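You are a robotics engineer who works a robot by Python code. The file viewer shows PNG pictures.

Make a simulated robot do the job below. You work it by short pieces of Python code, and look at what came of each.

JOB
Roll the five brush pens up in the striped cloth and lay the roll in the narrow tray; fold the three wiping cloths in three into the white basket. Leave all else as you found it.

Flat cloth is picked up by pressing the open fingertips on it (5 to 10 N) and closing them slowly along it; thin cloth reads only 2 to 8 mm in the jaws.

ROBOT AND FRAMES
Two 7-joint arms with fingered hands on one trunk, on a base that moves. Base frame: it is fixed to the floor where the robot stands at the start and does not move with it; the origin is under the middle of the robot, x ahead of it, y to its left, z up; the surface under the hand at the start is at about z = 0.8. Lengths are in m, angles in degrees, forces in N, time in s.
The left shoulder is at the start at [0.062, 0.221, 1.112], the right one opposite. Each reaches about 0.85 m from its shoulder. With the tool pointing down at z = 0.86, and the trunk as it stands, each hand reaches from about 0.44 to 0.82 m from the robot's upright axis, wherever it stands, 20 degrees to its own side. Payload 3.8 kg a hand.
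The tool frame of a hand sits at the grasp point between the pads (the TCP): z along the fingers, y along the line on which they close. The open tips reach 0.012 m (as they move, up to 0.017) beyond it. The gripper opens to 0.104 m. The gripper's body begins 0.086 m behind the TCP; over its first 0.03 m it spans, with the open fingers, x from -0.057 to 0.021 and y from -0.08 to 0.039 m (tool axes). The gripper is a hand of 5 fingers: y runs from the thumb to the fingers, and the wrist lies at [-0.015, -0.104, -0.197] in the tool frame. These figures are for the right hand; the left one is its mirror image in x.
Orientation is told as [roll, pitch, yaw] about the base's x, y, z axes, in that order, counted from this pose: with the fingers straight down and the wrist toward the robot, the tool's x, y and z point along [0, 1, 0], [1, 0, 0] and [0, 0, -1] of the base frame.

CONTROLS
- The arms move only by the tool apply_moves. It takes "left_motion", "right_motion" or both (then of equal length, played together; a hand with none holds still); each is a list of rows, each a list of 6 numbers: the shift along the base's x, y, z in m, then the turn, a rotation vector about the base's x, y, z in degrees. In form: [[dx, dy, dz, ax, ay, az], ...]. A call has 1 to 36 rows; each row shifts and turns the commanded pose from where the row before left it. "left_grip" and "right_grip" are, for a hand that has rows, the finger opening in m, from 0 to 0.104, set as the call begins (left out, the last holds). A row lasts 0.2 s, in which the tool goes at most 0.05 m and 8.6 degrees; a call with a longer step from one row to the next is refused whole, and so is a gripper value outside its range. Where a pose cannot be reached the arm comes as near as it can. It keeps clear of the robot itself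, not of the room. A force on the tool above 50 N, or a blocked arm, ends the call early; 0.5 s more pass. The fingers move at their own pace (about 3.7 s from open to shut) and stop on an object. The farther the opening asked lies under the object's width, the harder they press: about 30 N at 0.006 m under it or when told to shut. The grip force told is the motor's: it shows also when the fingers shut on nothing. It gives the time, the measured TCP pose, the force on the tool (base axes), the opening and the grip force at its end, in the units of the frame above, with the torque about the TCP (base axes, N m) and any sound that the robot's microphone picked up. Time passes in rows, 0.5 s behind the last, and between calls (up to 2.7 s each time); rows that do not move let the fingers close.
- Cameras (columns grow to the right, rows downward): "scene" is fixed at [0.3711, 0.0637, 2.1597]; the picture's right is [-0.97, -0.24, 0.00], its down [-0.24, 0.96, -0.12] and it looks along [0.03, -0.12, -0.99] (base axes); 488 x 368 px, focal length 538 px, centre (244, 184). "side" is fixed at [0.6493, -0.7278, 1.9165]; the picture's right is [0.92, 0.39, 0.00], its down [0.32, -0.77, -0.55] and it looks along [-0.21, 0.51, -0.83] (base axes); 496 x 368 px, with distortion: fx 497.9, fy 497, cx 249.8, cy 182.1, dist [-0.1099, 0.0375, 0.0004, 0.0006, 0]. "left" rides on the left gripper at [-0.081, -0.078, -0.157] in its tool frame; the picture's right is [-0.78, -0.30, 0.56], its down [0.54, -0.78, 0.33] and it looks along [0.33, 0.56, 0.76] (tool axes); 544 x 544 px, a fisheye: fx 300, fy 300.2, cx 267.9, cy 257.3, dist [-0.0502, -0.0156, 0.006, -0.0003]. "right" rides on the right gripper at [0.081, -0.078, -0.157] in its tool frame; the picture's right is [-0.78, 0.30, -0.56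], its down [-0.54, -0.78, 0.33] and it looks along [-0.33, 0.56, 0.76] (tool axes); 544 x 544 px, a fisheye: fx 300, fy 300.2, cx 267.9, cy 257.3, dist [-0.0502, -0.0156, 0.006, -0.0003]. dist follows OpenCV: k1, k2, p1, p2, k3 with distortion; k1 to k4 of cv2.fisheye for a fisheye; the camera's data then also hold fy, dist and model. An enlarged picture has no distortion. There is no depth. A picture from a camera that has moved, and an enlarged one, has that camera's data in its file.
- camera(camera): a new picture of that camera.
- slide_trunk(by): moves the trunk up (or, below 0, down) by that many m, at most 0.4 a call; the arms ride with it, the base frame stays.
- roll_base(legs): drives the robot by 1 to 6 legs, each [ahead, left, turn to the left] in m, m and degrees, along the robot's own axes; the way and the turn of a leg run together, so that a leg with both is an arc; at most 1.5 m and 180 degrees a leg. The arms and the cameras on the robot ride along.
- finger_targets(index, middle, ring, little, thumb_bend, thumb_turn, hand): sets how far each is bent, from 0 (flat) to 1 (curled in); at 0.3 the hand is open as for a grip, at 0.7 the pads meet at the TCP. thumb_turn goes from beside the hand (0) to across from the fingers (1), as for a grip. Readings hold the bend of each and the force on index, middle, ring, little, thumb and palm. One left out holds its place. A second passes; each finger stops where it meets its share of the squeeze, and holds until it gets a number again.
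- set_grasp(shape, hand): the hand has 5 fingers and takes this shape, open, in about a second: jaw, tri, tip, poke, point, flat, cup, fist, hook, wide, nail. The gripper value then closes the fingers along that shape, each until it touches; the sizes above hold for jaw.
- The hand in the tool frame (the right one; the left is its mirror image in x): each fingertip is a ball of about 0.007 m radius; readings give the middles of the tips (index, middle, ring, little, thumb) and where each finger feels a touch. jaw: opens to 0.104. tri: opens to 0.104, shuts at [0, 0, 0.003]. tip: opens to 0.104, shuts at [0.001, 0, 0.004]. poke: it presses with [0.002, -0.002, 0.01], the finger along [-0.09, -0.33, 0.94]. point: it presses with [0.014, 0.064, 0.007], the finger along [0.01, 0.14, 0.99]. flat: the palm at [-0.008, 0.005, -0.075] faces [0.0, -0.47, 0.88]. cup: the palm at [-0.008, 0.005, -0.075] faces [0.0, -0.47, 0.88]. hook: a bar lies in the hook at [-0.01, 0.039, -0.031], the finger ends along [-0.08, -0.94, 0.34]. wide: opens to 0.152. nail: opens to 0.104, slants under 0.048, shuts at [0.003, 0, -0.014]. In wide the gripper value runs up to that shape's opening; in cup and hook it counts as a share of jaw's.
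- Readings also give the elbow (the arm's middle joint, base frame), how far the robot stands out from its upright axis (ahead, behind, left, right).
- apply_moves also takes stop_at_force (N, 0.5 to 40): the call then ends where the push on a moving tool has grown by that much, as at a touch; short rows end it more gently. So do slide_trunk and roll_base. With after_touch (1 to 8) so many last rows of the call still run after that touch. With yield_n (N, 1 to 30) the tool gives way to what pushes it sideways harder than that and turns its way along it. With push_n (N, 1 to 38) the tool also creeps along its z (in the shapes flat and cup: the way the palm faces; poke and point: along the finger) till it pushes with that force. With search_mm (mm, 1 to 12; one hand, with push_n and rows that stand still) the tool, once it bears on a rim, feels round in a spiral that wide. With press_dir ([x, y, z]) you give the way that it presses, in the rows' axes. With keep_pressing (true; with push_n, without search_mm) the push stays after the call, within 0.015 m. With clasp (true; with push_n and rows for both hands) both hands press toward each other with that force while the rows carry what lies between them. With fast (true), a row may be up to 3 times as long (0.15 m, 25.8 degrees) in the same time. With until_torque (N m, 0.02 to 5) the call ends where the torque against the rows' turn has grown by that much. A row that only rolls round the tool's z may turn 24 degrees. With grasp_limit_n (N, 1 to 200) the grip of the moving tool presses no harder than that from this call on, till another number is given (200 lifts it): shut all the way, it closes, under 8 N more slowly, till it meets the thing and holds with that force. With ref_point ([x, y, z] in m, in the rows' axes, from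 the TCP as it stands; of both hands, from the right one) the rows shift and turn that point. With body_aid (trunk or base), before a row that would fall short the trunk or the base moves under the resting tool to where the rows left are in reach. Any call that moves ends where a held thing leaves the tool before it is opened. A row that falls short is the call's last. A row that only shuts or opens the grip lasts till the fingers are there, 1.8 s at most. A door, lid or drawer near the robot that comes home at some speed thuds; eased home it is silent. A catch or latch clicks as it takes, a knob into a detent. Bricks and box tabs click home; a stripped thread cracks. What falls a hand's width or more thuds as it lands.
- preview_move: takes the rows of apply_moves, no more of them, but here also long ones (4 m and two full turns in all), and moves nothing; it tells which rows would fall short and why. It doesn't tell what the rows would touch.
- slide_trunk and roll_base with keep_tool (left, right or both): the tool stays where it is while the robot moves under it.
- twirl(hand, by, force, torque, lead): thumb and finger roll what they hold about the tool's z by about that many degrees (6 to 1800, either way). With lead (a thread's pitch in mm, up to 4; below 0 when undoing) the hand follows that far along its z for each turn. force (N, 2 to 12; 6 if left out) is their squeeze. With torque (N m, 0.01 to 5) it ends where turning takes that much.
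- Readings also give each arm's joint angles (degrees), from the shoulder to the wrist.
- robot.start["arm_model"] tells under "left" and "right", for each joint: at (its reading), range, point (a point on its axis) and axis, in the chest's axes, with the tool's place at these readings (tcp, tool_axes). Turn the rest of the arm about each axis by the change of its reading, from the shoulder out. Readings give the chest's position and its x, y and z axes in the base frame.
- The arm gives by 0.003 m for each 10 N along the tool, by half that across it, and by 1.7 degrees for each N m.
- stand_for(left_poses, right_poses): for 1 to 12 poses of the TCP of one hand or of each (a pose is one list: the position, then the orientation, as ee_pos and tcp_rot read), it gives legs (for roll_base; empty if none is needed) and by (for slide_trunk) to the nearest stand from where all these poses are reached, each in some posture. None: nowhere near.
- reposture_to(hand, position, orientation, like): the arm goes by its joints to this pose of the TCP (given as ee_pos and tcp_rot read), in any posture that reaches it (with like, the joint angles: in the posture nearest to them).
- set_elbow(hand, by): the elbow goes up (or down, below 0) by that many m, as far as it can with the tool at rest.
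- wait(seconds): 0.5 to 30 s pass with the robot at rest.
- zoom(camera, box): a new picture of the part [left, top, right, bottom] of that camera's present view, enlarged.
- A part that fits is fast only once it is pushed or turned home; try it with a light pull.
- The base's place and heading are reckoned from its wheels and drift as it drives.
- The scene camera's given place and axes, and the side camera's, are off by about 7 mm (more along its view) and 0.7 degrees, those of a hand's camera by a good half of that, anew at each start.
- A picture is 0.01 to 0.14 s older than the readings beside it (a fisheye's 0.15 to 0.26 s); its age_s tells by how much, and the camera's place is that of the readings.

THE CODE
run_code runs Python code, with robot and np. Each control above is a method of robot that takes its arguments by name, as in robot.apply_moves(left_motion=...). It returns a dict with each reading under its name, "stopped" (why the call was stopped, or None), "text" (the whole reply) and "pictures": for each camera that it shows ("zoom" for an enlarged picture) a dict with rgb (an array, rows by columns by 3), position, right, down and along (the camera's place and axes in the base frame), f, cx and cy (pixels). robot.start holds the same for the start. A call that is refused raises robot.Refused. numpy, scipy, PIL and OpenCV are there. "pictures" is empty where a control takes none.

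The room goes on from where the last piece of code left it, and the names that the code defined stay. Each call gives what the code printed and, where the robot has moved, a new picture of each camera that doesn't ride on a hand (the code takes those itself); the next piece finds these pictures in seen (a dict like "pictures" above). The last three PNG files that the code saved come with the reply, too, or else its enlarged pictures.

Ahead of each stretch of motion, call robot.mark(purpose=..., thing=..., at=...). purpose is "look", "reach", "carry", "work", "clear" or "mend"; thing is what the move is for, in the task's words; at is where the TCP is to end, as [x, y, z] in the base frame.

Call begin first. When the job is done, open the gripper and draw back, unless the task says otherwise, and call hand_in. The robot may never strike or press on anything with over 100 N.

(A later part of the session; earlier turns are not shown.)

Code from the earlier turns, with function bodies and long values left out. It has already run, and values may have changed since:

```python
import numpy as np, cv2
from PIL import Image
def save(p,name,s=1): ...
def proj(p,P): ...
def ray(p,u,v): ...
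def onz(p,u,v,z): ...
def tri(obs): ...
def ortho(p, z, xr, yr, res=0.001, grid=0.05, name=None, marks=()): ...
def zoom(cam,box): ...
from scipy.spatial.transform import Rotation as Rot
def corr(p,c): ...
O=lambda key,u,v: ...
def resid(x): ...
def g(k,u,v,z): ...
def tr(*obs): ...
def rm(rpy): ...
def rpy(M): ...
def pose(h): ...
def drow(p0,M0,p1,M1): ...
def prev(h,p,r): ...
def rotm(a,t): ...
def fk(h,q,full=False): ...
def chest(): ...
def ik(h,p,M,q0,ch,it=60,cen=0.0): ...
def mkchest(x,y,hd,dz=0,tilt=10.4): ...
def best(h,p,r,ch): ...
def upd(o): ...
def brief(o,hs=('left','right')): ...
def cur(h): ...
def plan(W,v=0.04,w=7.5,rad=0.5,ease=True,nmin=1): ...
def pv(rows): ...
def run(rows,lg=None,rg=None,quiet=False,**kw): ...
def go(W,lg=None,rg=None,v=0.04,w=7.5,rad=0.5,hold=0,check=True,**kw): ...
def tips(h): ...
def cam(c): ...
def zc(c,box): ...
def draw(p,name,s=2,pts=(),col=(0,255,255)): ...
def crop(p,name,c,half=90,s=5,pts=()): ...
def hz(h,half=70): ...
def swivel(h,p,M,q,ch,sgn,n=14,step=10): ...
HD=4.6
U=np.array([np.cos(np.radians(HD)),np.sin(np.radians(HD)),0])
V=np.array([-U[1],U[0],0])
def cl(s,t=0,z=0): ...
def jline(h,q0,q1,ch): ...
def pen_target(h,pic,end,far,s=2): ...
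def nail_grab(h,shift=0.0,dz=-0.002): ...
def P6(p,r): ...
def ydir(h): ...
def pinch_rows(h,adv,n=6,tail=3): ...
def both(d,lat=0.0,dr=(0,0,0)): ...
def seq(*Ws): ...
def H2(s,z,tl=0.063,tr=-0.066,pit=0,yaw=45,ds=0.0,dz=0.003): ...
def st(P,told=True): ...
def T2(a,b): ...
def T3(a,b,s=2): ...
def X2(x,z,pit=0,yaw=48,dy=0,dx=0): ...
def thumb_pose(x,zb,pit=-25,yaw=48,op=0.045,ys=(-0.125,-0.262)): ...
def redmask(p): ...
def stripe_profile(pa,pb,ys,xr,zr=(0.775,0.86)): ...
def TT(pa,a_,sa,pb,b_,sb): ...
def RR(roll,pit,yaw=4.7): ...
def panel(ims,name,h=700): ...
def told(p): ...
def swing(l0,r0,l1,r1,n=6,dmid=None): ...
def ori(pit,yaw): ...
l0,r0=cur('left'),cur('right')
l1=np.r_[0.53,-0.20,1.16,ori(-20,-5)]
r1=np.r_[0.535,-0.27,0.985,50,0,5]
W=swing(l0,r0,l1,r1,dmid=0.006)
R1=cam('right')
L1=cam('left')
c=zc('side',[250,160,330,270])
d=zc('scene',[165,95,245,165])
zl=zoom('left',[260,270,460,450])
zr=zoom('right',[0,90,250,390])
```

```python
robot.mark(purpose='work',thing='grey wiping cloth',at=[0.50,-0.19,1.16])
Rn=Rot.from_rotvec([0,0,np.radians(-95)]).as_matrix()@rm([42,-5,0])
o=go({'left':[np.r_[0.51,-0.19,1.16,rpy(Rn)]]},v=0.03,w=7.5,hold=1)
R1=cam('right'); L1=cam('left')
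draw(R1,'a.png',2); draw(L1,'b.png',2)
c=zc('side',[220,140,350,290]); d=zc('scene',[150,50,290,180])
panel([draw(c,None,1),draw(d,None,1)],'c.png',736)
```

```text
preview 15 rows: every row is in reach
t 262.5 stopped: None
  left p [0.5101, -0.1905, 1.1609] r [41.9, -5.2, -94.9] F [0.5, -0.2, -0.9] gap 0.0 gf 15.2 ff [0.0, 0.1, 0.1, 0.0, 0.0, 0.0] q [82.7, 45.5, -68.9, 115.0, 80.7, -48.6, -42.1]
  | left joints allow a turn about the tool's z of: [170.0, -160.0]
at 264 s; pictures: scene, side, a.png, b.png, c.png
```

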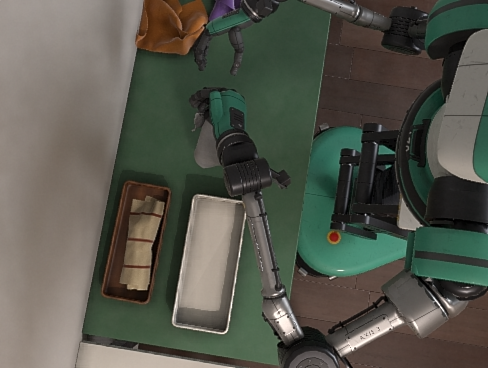

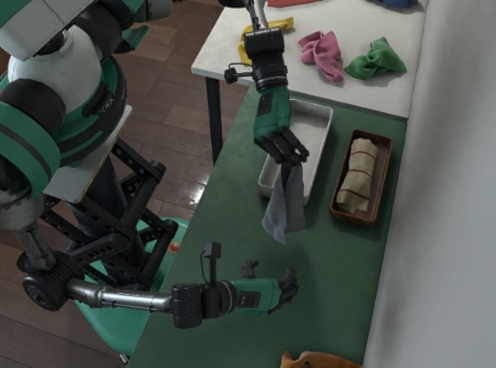

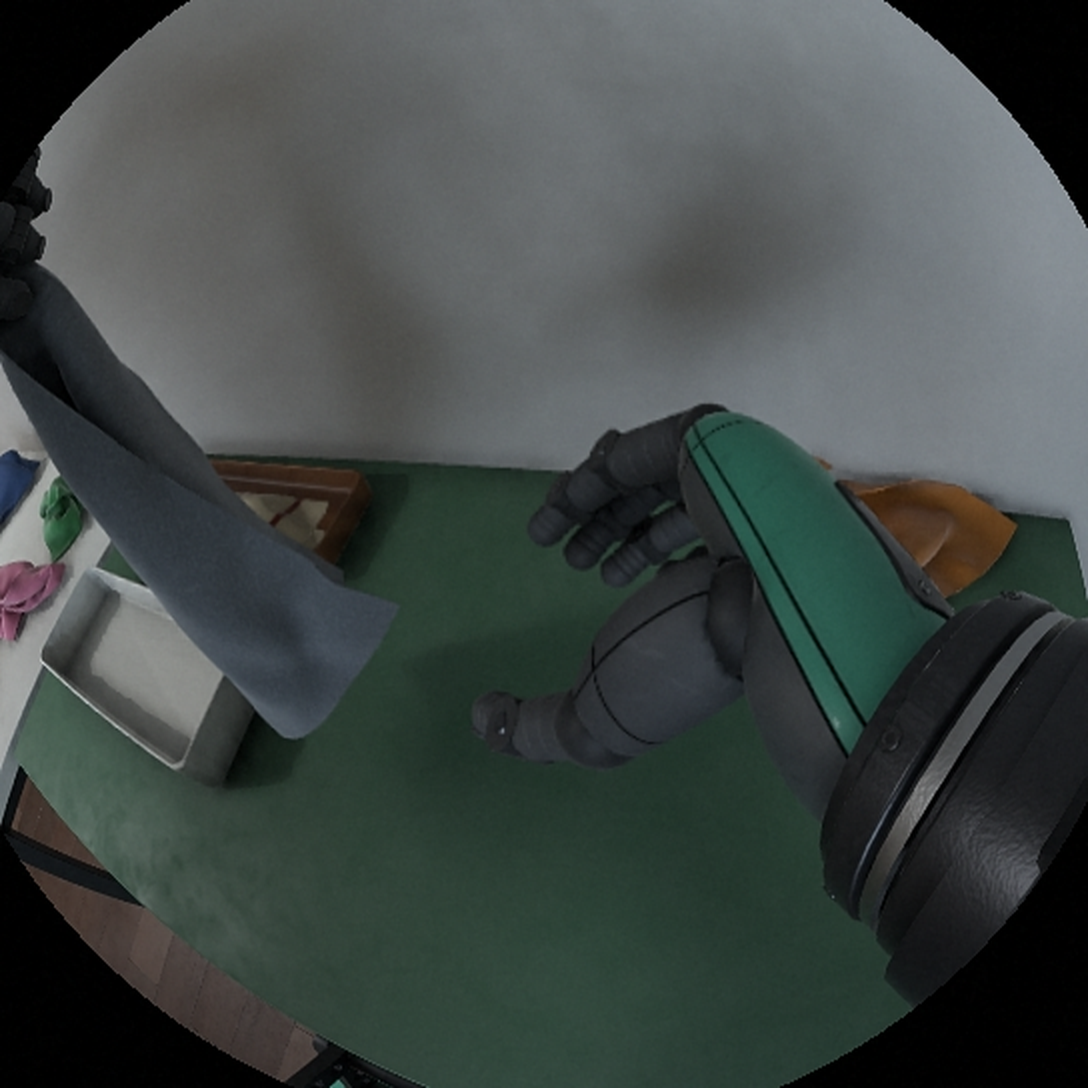

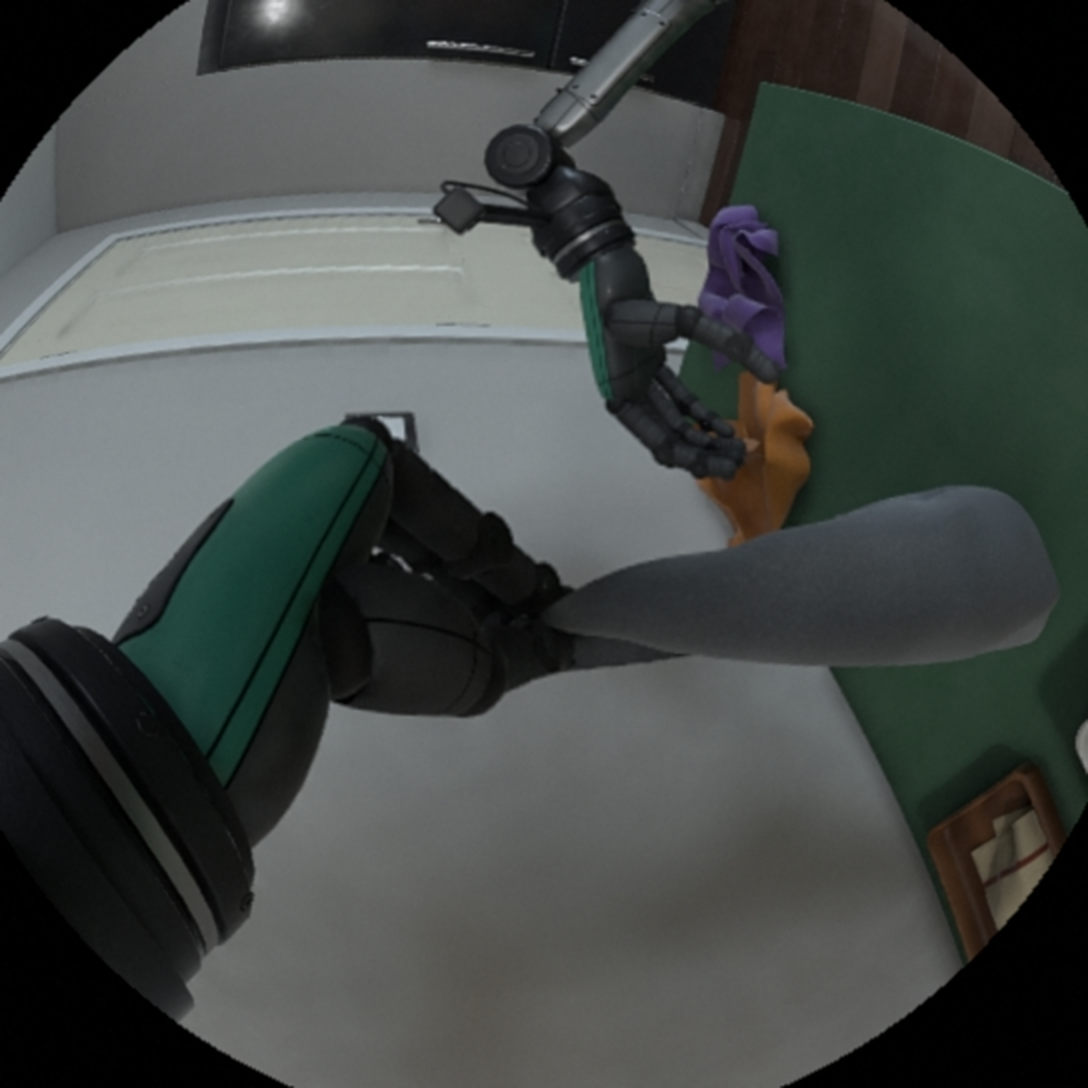

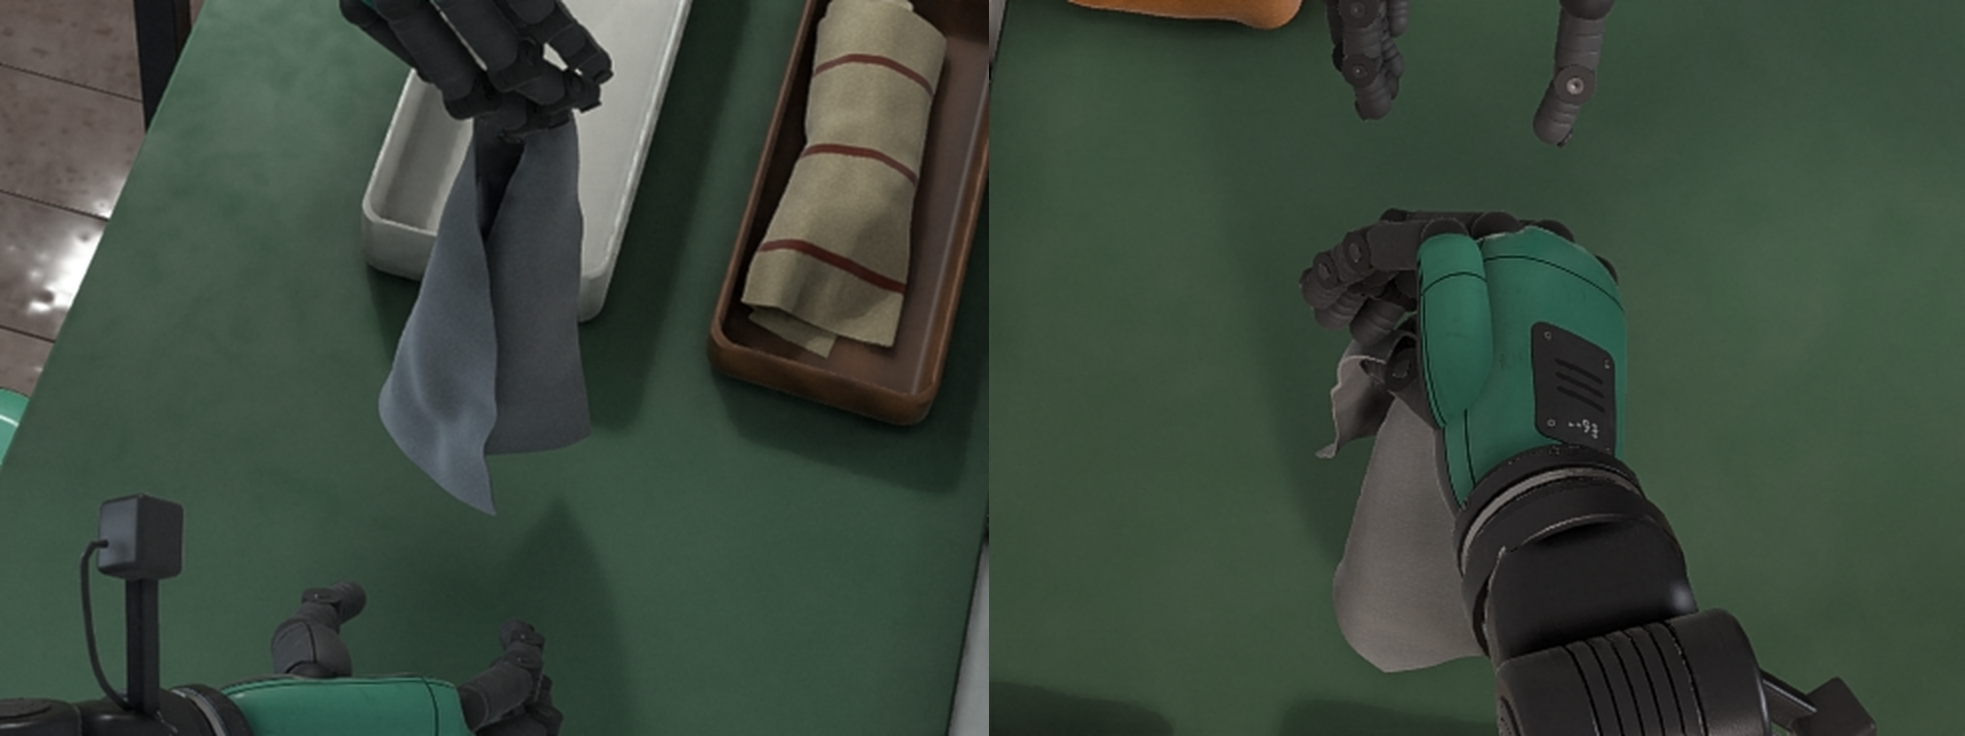

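```python
def edge_pt(pa,a_,sa,pb,poly,sb):
    poly=np.array(poly,float); best=None
    for i in range(len(poly)-1):
        for t in np.linspace(0,1,30):
            q=poly[i]*(1-t)+poly[i+1]*t; X,e=tri([(pa,a_[0]/sa,a_[1]/sa),(pb,q[0]/sb,q[1]/sb)])
            if best is None or e[0]<best[1]: best=(X,e[0],q)
    return best
print('A',TT(told(c),(494,515),2,R1,(398,607),2))
low=[(398,607),(375,655),(345,700),(320,730),(297,738)]
for q in [(460,497),(420,465),(390,430)]: print('low',edge_pt(told(c),q,2,R1,low,2))
up=[(398,607),(345,588),(300,556),(230,520),(150,465),(75,410)]
for q in [(484,460),(497,420),(492,330)]: print('up',edge_pt(told(c),q,2,R1,up,2))
print('other corner',TT(told(c),(591,436),2,told(d),(1316-989,456),2))
print('right idx',TT(told(c),(521,637),2,R1,(546,525),2),tips('right')[0],'thumb',TT(told(c),(347,598),2,R1,(490,715),2),tips('right')[4])
```

```text
A (array([ 0.5371, -0.2576,  0.9601]), 0.0028)
low (array([ 0.5146, -0.2355,  0.9262]), np.float64(0.0001), array([363.6207, 672.069 ]))
low (array([ 0.4902, -0.2215,  0.9142]), np.float64(0.0001), array([332.069 , 715.5172]))
low (array([ 0.4712, -0.2117,  0.918 ]), np.float64(0.0), array([297., 738.]))
up (array([ 0.527 , -0.2504,  0.997 ]), np.float64(0.0001), array([323.2759, 572.5517]))
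up (array([ 0.5269, -0.2363,  1.0086]), np.float64(0.0001), array([283.1034, 547.3103]))
up (array([ 0.5161, -0.2227,  1.0555]), np.float64(0.0001), array([174.8276, 482.069 ]))
other corner (array([ 0.5611, -0.1857,  0.9325]), 0.0014)
right idx (array([ 0.5692, -0.3207,  0.9921]), 0.0023) [ 0.5687 -0.3205  0.9873] thumb (array([ 0.498 , -0.335 ,  0.9999]), 0.0016) [ 0.4987 -0.3307  0.9825]
at 264 s; pictures: none, as the robot has not moved
```

```python
robot.mark(purpose='reach',thing='grey wiping cloth',at=[0.515,-0.235,0.955])
Rprev=R1
Rn=Rot.from_rotvec([0,0,np.radians(45)]).as_matrix()@rm([72,0,0])
zt=Rn[:,2]; print(zt)
o=go({'right':[np.r_[np.array([0.515,-0.235,0.955])-zt*0.07,rpy(Rn)]]},v=0.03,w=7.5,hold=1)
R1=cam('right'); draw(R1,'a.png',2,pts=[[0.53,-0.243,0.94],[0.537,-0.2576,0.96]])
c=zc('side',[250,190,330,270]); draw(c,'b.png',2)
```

```text
[-0.6725  0.6725 -0.309 ]
preview 9 rows: every row is in reach
t 265.9 stopped: None
  right p [0.5614, -0.2818, 0.9769] r [72.1, 0.0, 45.2] F [0.0, 0.0, 0.5] gap 0.0558 gf 0.0 ff [0.0, 0.0, 0.1, 0.0, 0.0, 0.0] q [51.3, 11.3, -4.3, 36.2, 85.7, -97.1, -18.1]
  | right joints allow a turn about the tool's z of: [90.0, -10.0]
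at 266 s; pictures: scene, side, a.png, b.png
```

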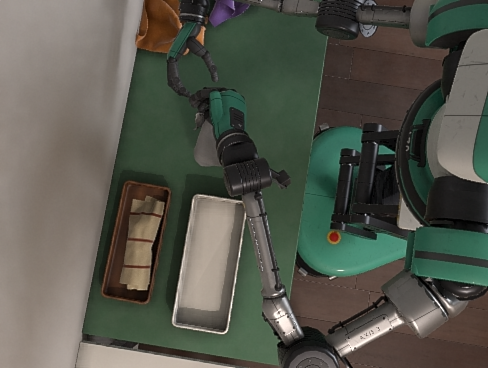

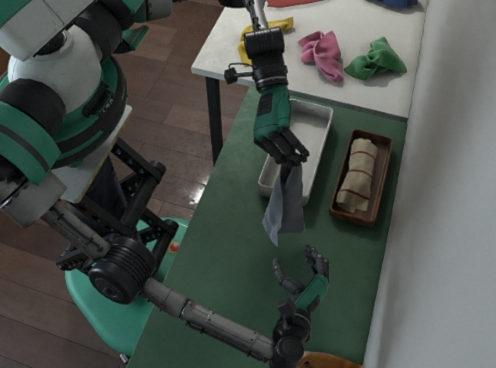

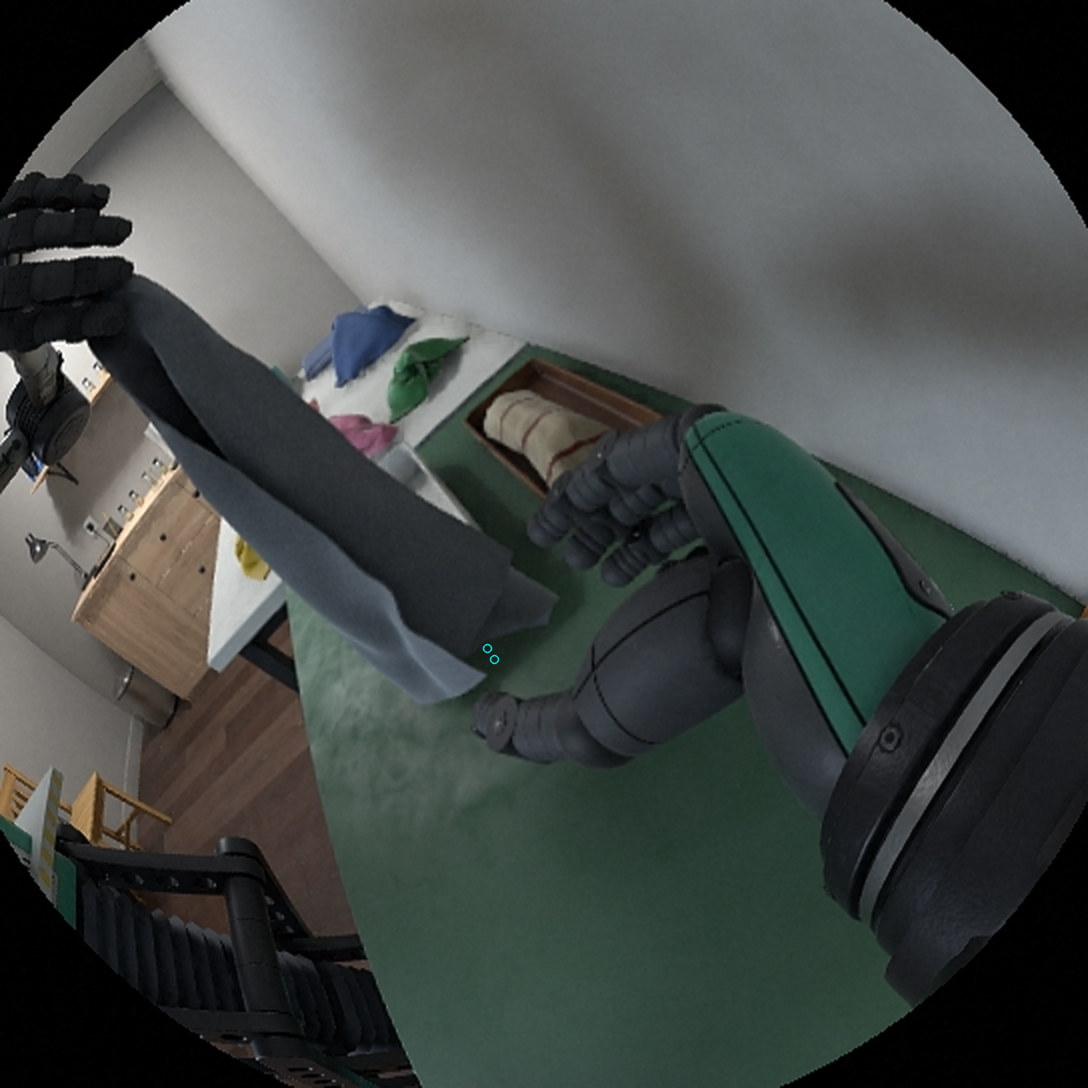

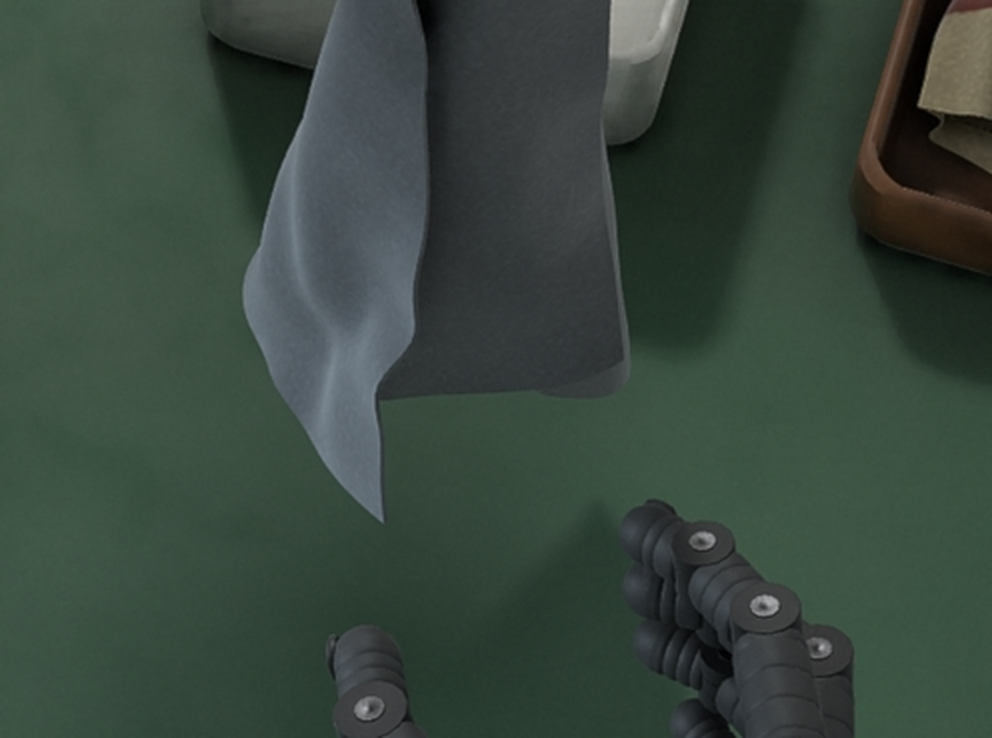

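```python
A_,e=TT(told(c),(384,522),2,R1,(486,678),2); th,e2=TT(told(c),(367,655),2,R1,(492,715),2); ix,e3=TT(told(c),(648,533),2,R1,(546,525),2)
T=tips('right'); print(A_,e,th-T[4],e2,ix-T[0],e3)
off=(th-T[4]+ix-T[0])/2; print('A told',A_-off)
low=[(486,678),(460,695),(430,704),(420,702)]
for q in [(340,475),(300,410),(250,325)]: X,e,p=edge_pt(told(c),q,2,R1,low,2); print('low',X-off,round(e,4),p)
up=[(486,678),(440,648),(403,622),(388,587),(350,555),(290,510)]
for q in [(381,450),(380,390),(414,330)]: X,e,p=edge_pt(told(c),q,2,R1,up,2); print('up',X-off,round(e,4),p)
```

```text
[ 0.5236 -0.2558  0.9452] 0.0022 [ 0.0007  0.0022 -0.0003] 0.0013 [ 0.0016 -0.0012  0.0012] 0.0011
A told [ 0.5224 -0.2563  0.9448]
low [ 0.5061 -0.2482  0.9413] 0.0001 [454.8276 696.5517]
low [ 0.489  -0.2296  0.929 ] 0.0 [436.2069 702.1379]
low [ 0.4672 -0.2019  0.9107] 0.0016 [420. 702.]
up [ 0.5106 -0.2251  0.9165] 0.0015 [486. 678.]
up [ 0.5003 -0.1972  0.8913] 0.0006 [486. 678.]
up [ 0.5135 -0.2246  0.9784] 0.0 [396.7931 607.5172]
at 266 s; pictures: none, as the robot has not moved
```

```python
robot.mark(purpose='reach',thing='grey wiping cloth',at=[0.508,-0.238,0.957])
r0=cur('right')
o=go({'right':[np.r_[0.533,-0.265,0.968,r0[3:]],np.r_[0.5075,-0.238,0.957,r0[3:]]]},rg=0.044,v=0.018)
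z0=zoom('right',[170,240,350,420])
o=run({'right':[[0]*6]*6},rg=0.0,grasp_limit_n=15)
z1=zoom('right',[170,240,350,420]); c=zc('side',[250,190,330,270])
panel([draw(z0,None,1),draw(z1,None,1),draw(c,None,1)],'p.png',600)
```

```text
preview 6 rows: every row is in reach
t 267.8 stopped: None
  right p [0.5081, -0.2382, 0.9563] r [71.9, 0.3, 45.0] F [0.0, -0.2, 0.3] gap 0.0437 gf 0.0 ff [0.0, 0.0, 0.1, 0.0, 0.0, 0.1] q [34.9, 12.9, -10.9, 61.3, 92.1, -89.1, -9.0]
  | right joints allow a turn about the tool's z of: [120.0, -30.0]
t 271.3 stopped: None
  right p [0.5084, -0.2384, 0.9566] r [71.9, 0.2, 44.9] F [-0.1, -0.2, 0.5] gap 0.0 gf 15.6 ff [0.0, 0.1, 0.0, 0.0, 0.0, 0.1] q [34.9, 12.9, -10.9, 61.3, 92.1, -89.1, -9.0]
  | right joints allow a turn about the tool's z of: [120.0, -30.0]
at 272 s; pictures: scene, side
```

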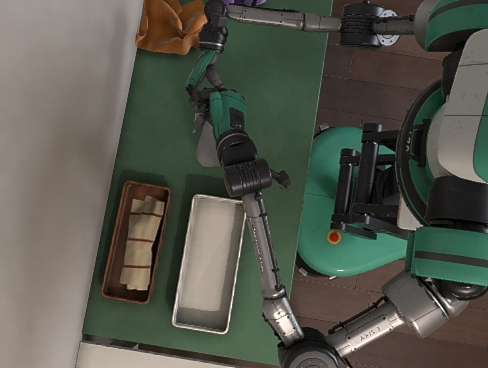

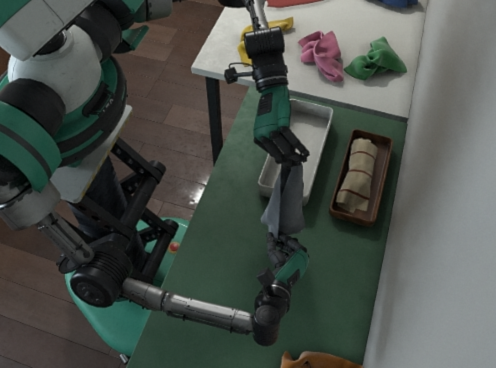

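```python
def panel(ims,name,h=700):
    tot=sum(im.shape[1]/im.shape[0] for im in ims); h=int(min(h,1980/tot))
    out=[np.array(Image.fromarray(im).resize((int(round(im.shape[1]*h/im.shape[0])),h),Image.LANCZOS)) for im in ims]
    Image.fromarray(np.hstack(out)).save(name); return h,[o.shape[1] for o in out]
print(panel([draw(z0,None,1),draw(z1,None,1),draw(c,None,1)],'p.png',544))
print(np.linalg.norm(cur('left')[:3]-cur('right')[:3]))
```

```text
(544, [544, 544, 731])
0.20966613937400583
at 272 s; pictures: p.png
```

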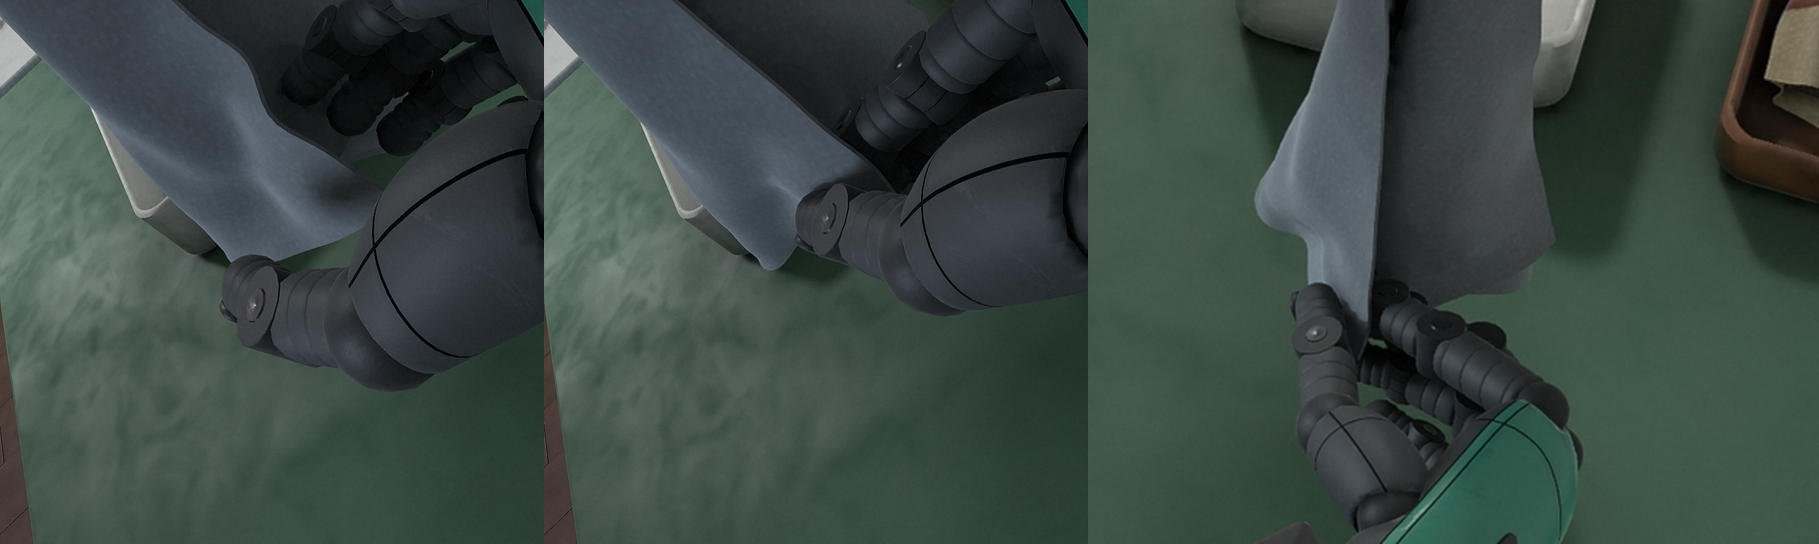

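```python
robot.mark(purpose='work',thing='grey wiping cloth',at=[0.59,-0.33,1.06])
def pair(x,y,z,dist,pit,yaw,dz=0.004,du=0.0):
    c_=np.array([x,y,z])
    return {'left':np.r_[c_+V*dist/2+U*du+[0,0,dz],ori(pit,-yaw)],'right':np.r_[c_-V*dist/2-U*du,ori(pit,yaw)]}
l0,r0=cur('left'),cur('right')
P=pair(0.585,-0.228,1.06,0.205,-15,18)
W=swing(l0,r0,P['left'],P['right'],dmid=0.012)
o=go(W,v=0.03,w=7.5,hold=1)
R1=cam('right'); L1=cam('left')
draw(R1,'a.png',2); draw(L1,'b.png',2)
c=zc('side',[200,110,400,320]); d=zc('scene',[110,30,310,210])
panel([draw(c,None,1),draw(d,None,1)],'c.png',700)
```

```text
preview 14 rows: every row is in reach
t 274.7 stopped: None
  left p [0.5762, -0.1256, 1.0636] r [5.1, -14.2, -14.2] F [0.6, 0.1, -0.7] gap 0.0 gf 15.2 ff [0.0, 0.0, 0.1, 0.0, 0.0, 0.0] q [73.4, 38.1, -71.2, 107.5, 36.0, -68.9, 49.8]
  right p [0.5931, -0.3302, 1.0604] r [-4.6, -13.9, 23.2] F [0.0, 0.1, -0.1] gap 0.0 gf 14.3 ff [0.0, 0.0, 0.0, 0.1, 0.0, 0.0] q [37.1, 31.0, -24.1, 111.9, 29.2, -78.1, 15.4]
  | left joints allow a turn about the tool's z of: [190.0, -140.0] / right joints allow a turn about the tool's z of: [100.0, -190.0]
at 276 s; pictures: scene, side, a.png, b.png, c.png
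```

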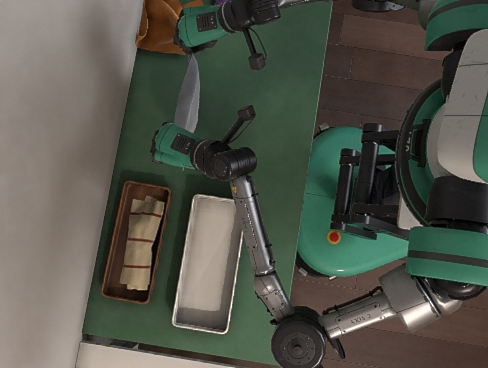

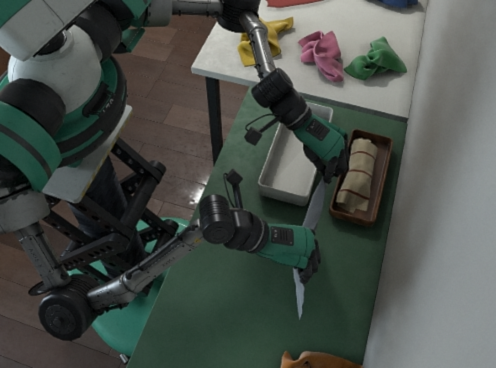

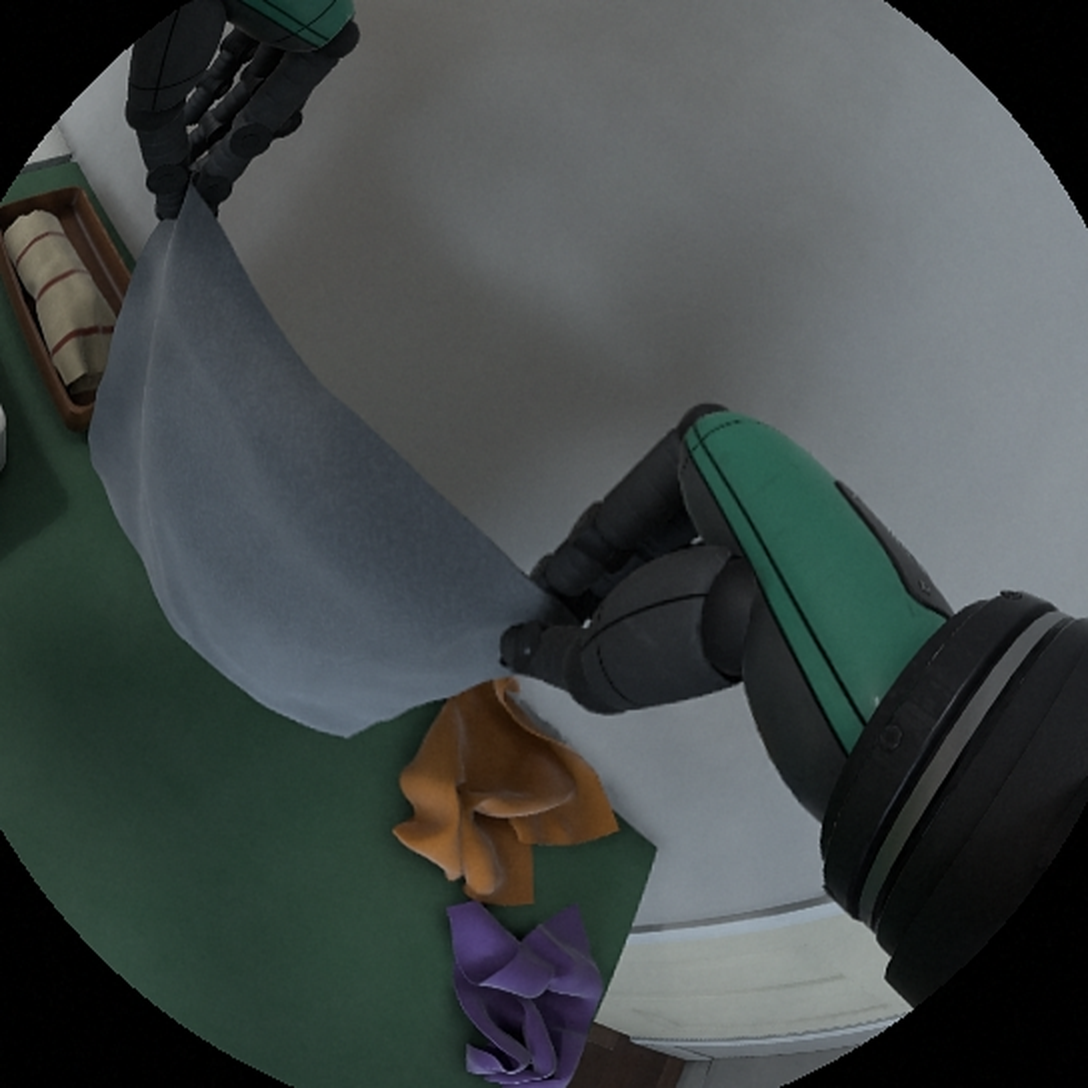

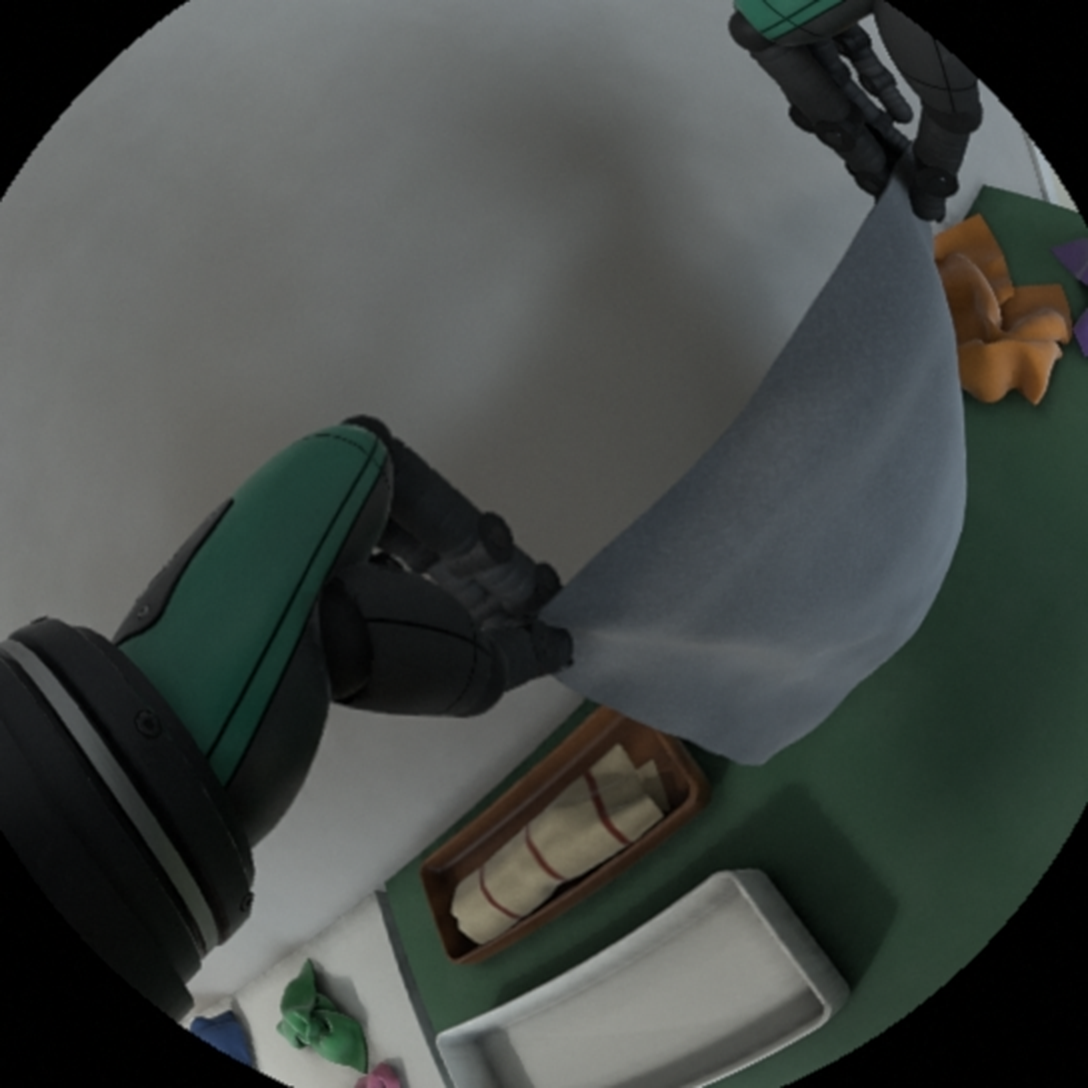

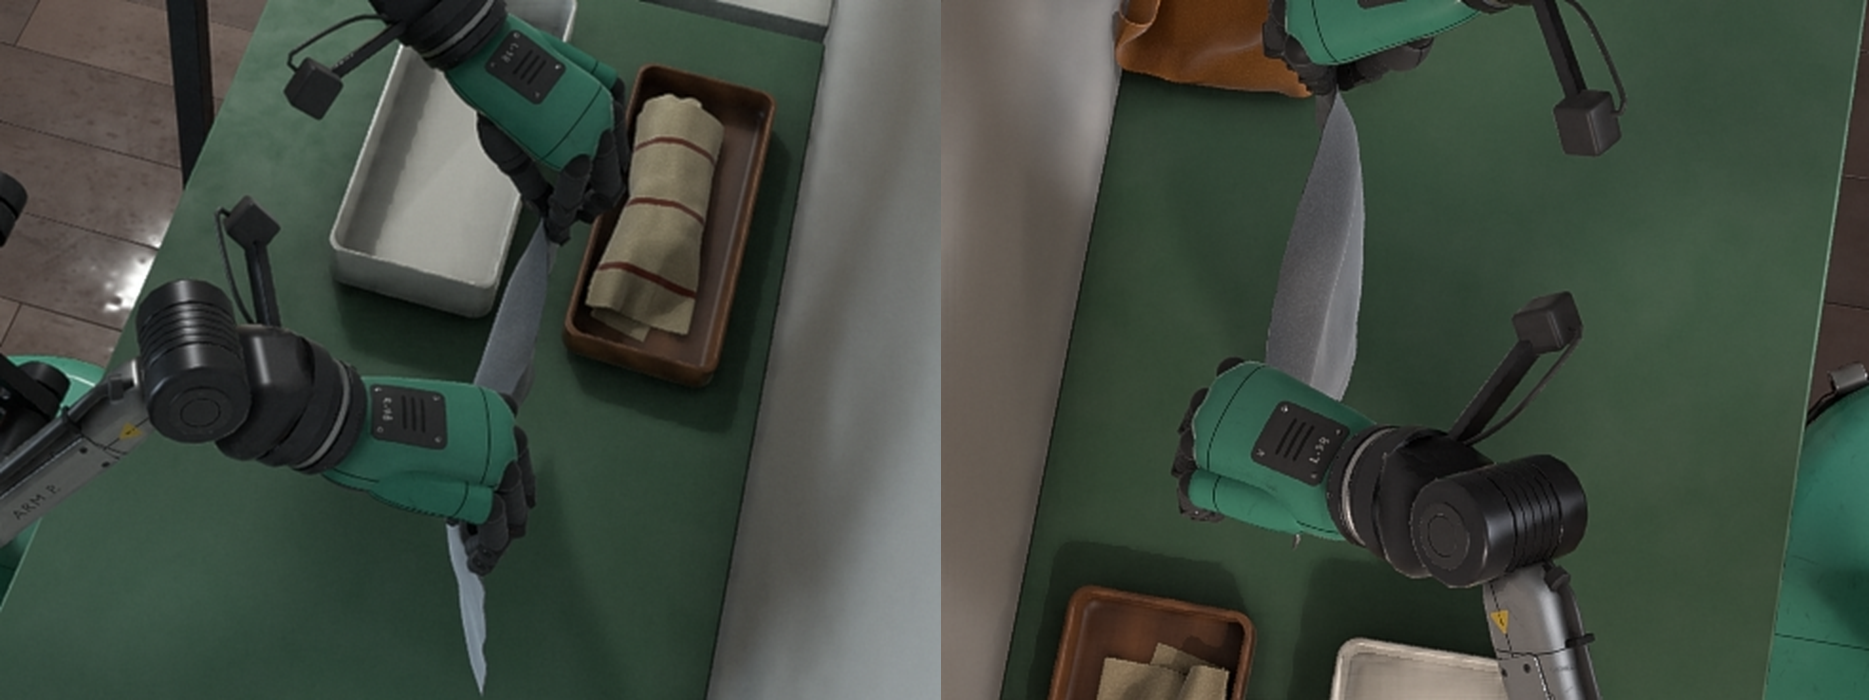

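```python
print(T3((90,437),(752,764)))
print(TT(told(c),(482,692),700/368,R1,(347,738),2))
print(edge_pt(R1,(347,738),2,L1,[(935,250),(955,340),(966,450),(962,540),(915,635)],2))
print(edge_pt(R1,(180,635),2,L1,[(966,450),(962,540),(915,635),(850,690),(770,760)],2))
```

```text
(array([ 0.58  , -0.1057,  0.8641]), np.float64(0.0064))
(array([ 0.6241, -0.3516,  0.8471]), 0.0006)
(array([ 0.6441, -0.3598,  0.8059]), np.float64(0.0001), array([966., 450.]))
(array([ 0.7706, -0.1628,  0.3172]), np.float64(0.0), array([854.4828, 686.2069]))
at 276 s; pictures: none, as the robot has not moved
```

```python
robot.mark(purpose='work',thing='grey wiping cloth',at=[0.425,-0.345,0.875])
def PY(x,z,pit,yaw=18,dist=0.211,y0=-0.228,x0=0.585,**k): return pair(x,y0+(x-x0)*np.tan(np.radians(HD)),z,dist,pit,yaw,**k)
W=seq(PY(0.583,1.03,-15),PY(0.545,1.0,-15),PY(0.415,0.872,-5))
o=go(W,v=0.024,w=5,hold=1)
R1=cam('right'); L1=cam('left')
draw(R1,'a.png',2); draw(L1,'b.png',2)
c=zc('side',[170,150,370,350]); d=zc('scene',[140,40,320,210])
panel([draw(c,None,1),ortho(told(d),0.802,(0.36,0.66),(-0.42,-0.05),res=0.0005)],'c.png',700)
```

```text
preview 14 rows: every row is in reach
t 279.1 stopped: None
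  left p [0.4067, -0.138, 0.8769] r [1.3, -4.9, -13.4] F [0.7, -0.3, -0.4] gap 0.0 gf 15.3 ff [0.0, 0.1, 0.0, 0.0, 0.0, 0.0] q [51.0, 46.8, -83.9, 125.4, 13.5, -68.6, 68.6]
  right p [0.4227, -0.3467, 0.8719] r [-1.5, -4.8, 22.8] F [-0.4, 0.0, 0.0] gap 0.0 gf 15.1 ff [0.0, 0.0, 0.1, 0.0, 0.0, 0.0] q [-4.3, 42.0, -22.9, 129.9, 16.3, -63.0, 25.8]
  | left joints allow a turn about the tool's z of: [230.0, -60.0] / right joints allow a turn about the tool's z of: [100.0, -230.0]
at 279 s; pictures: scene, side, a.png, b.png, c.png
```

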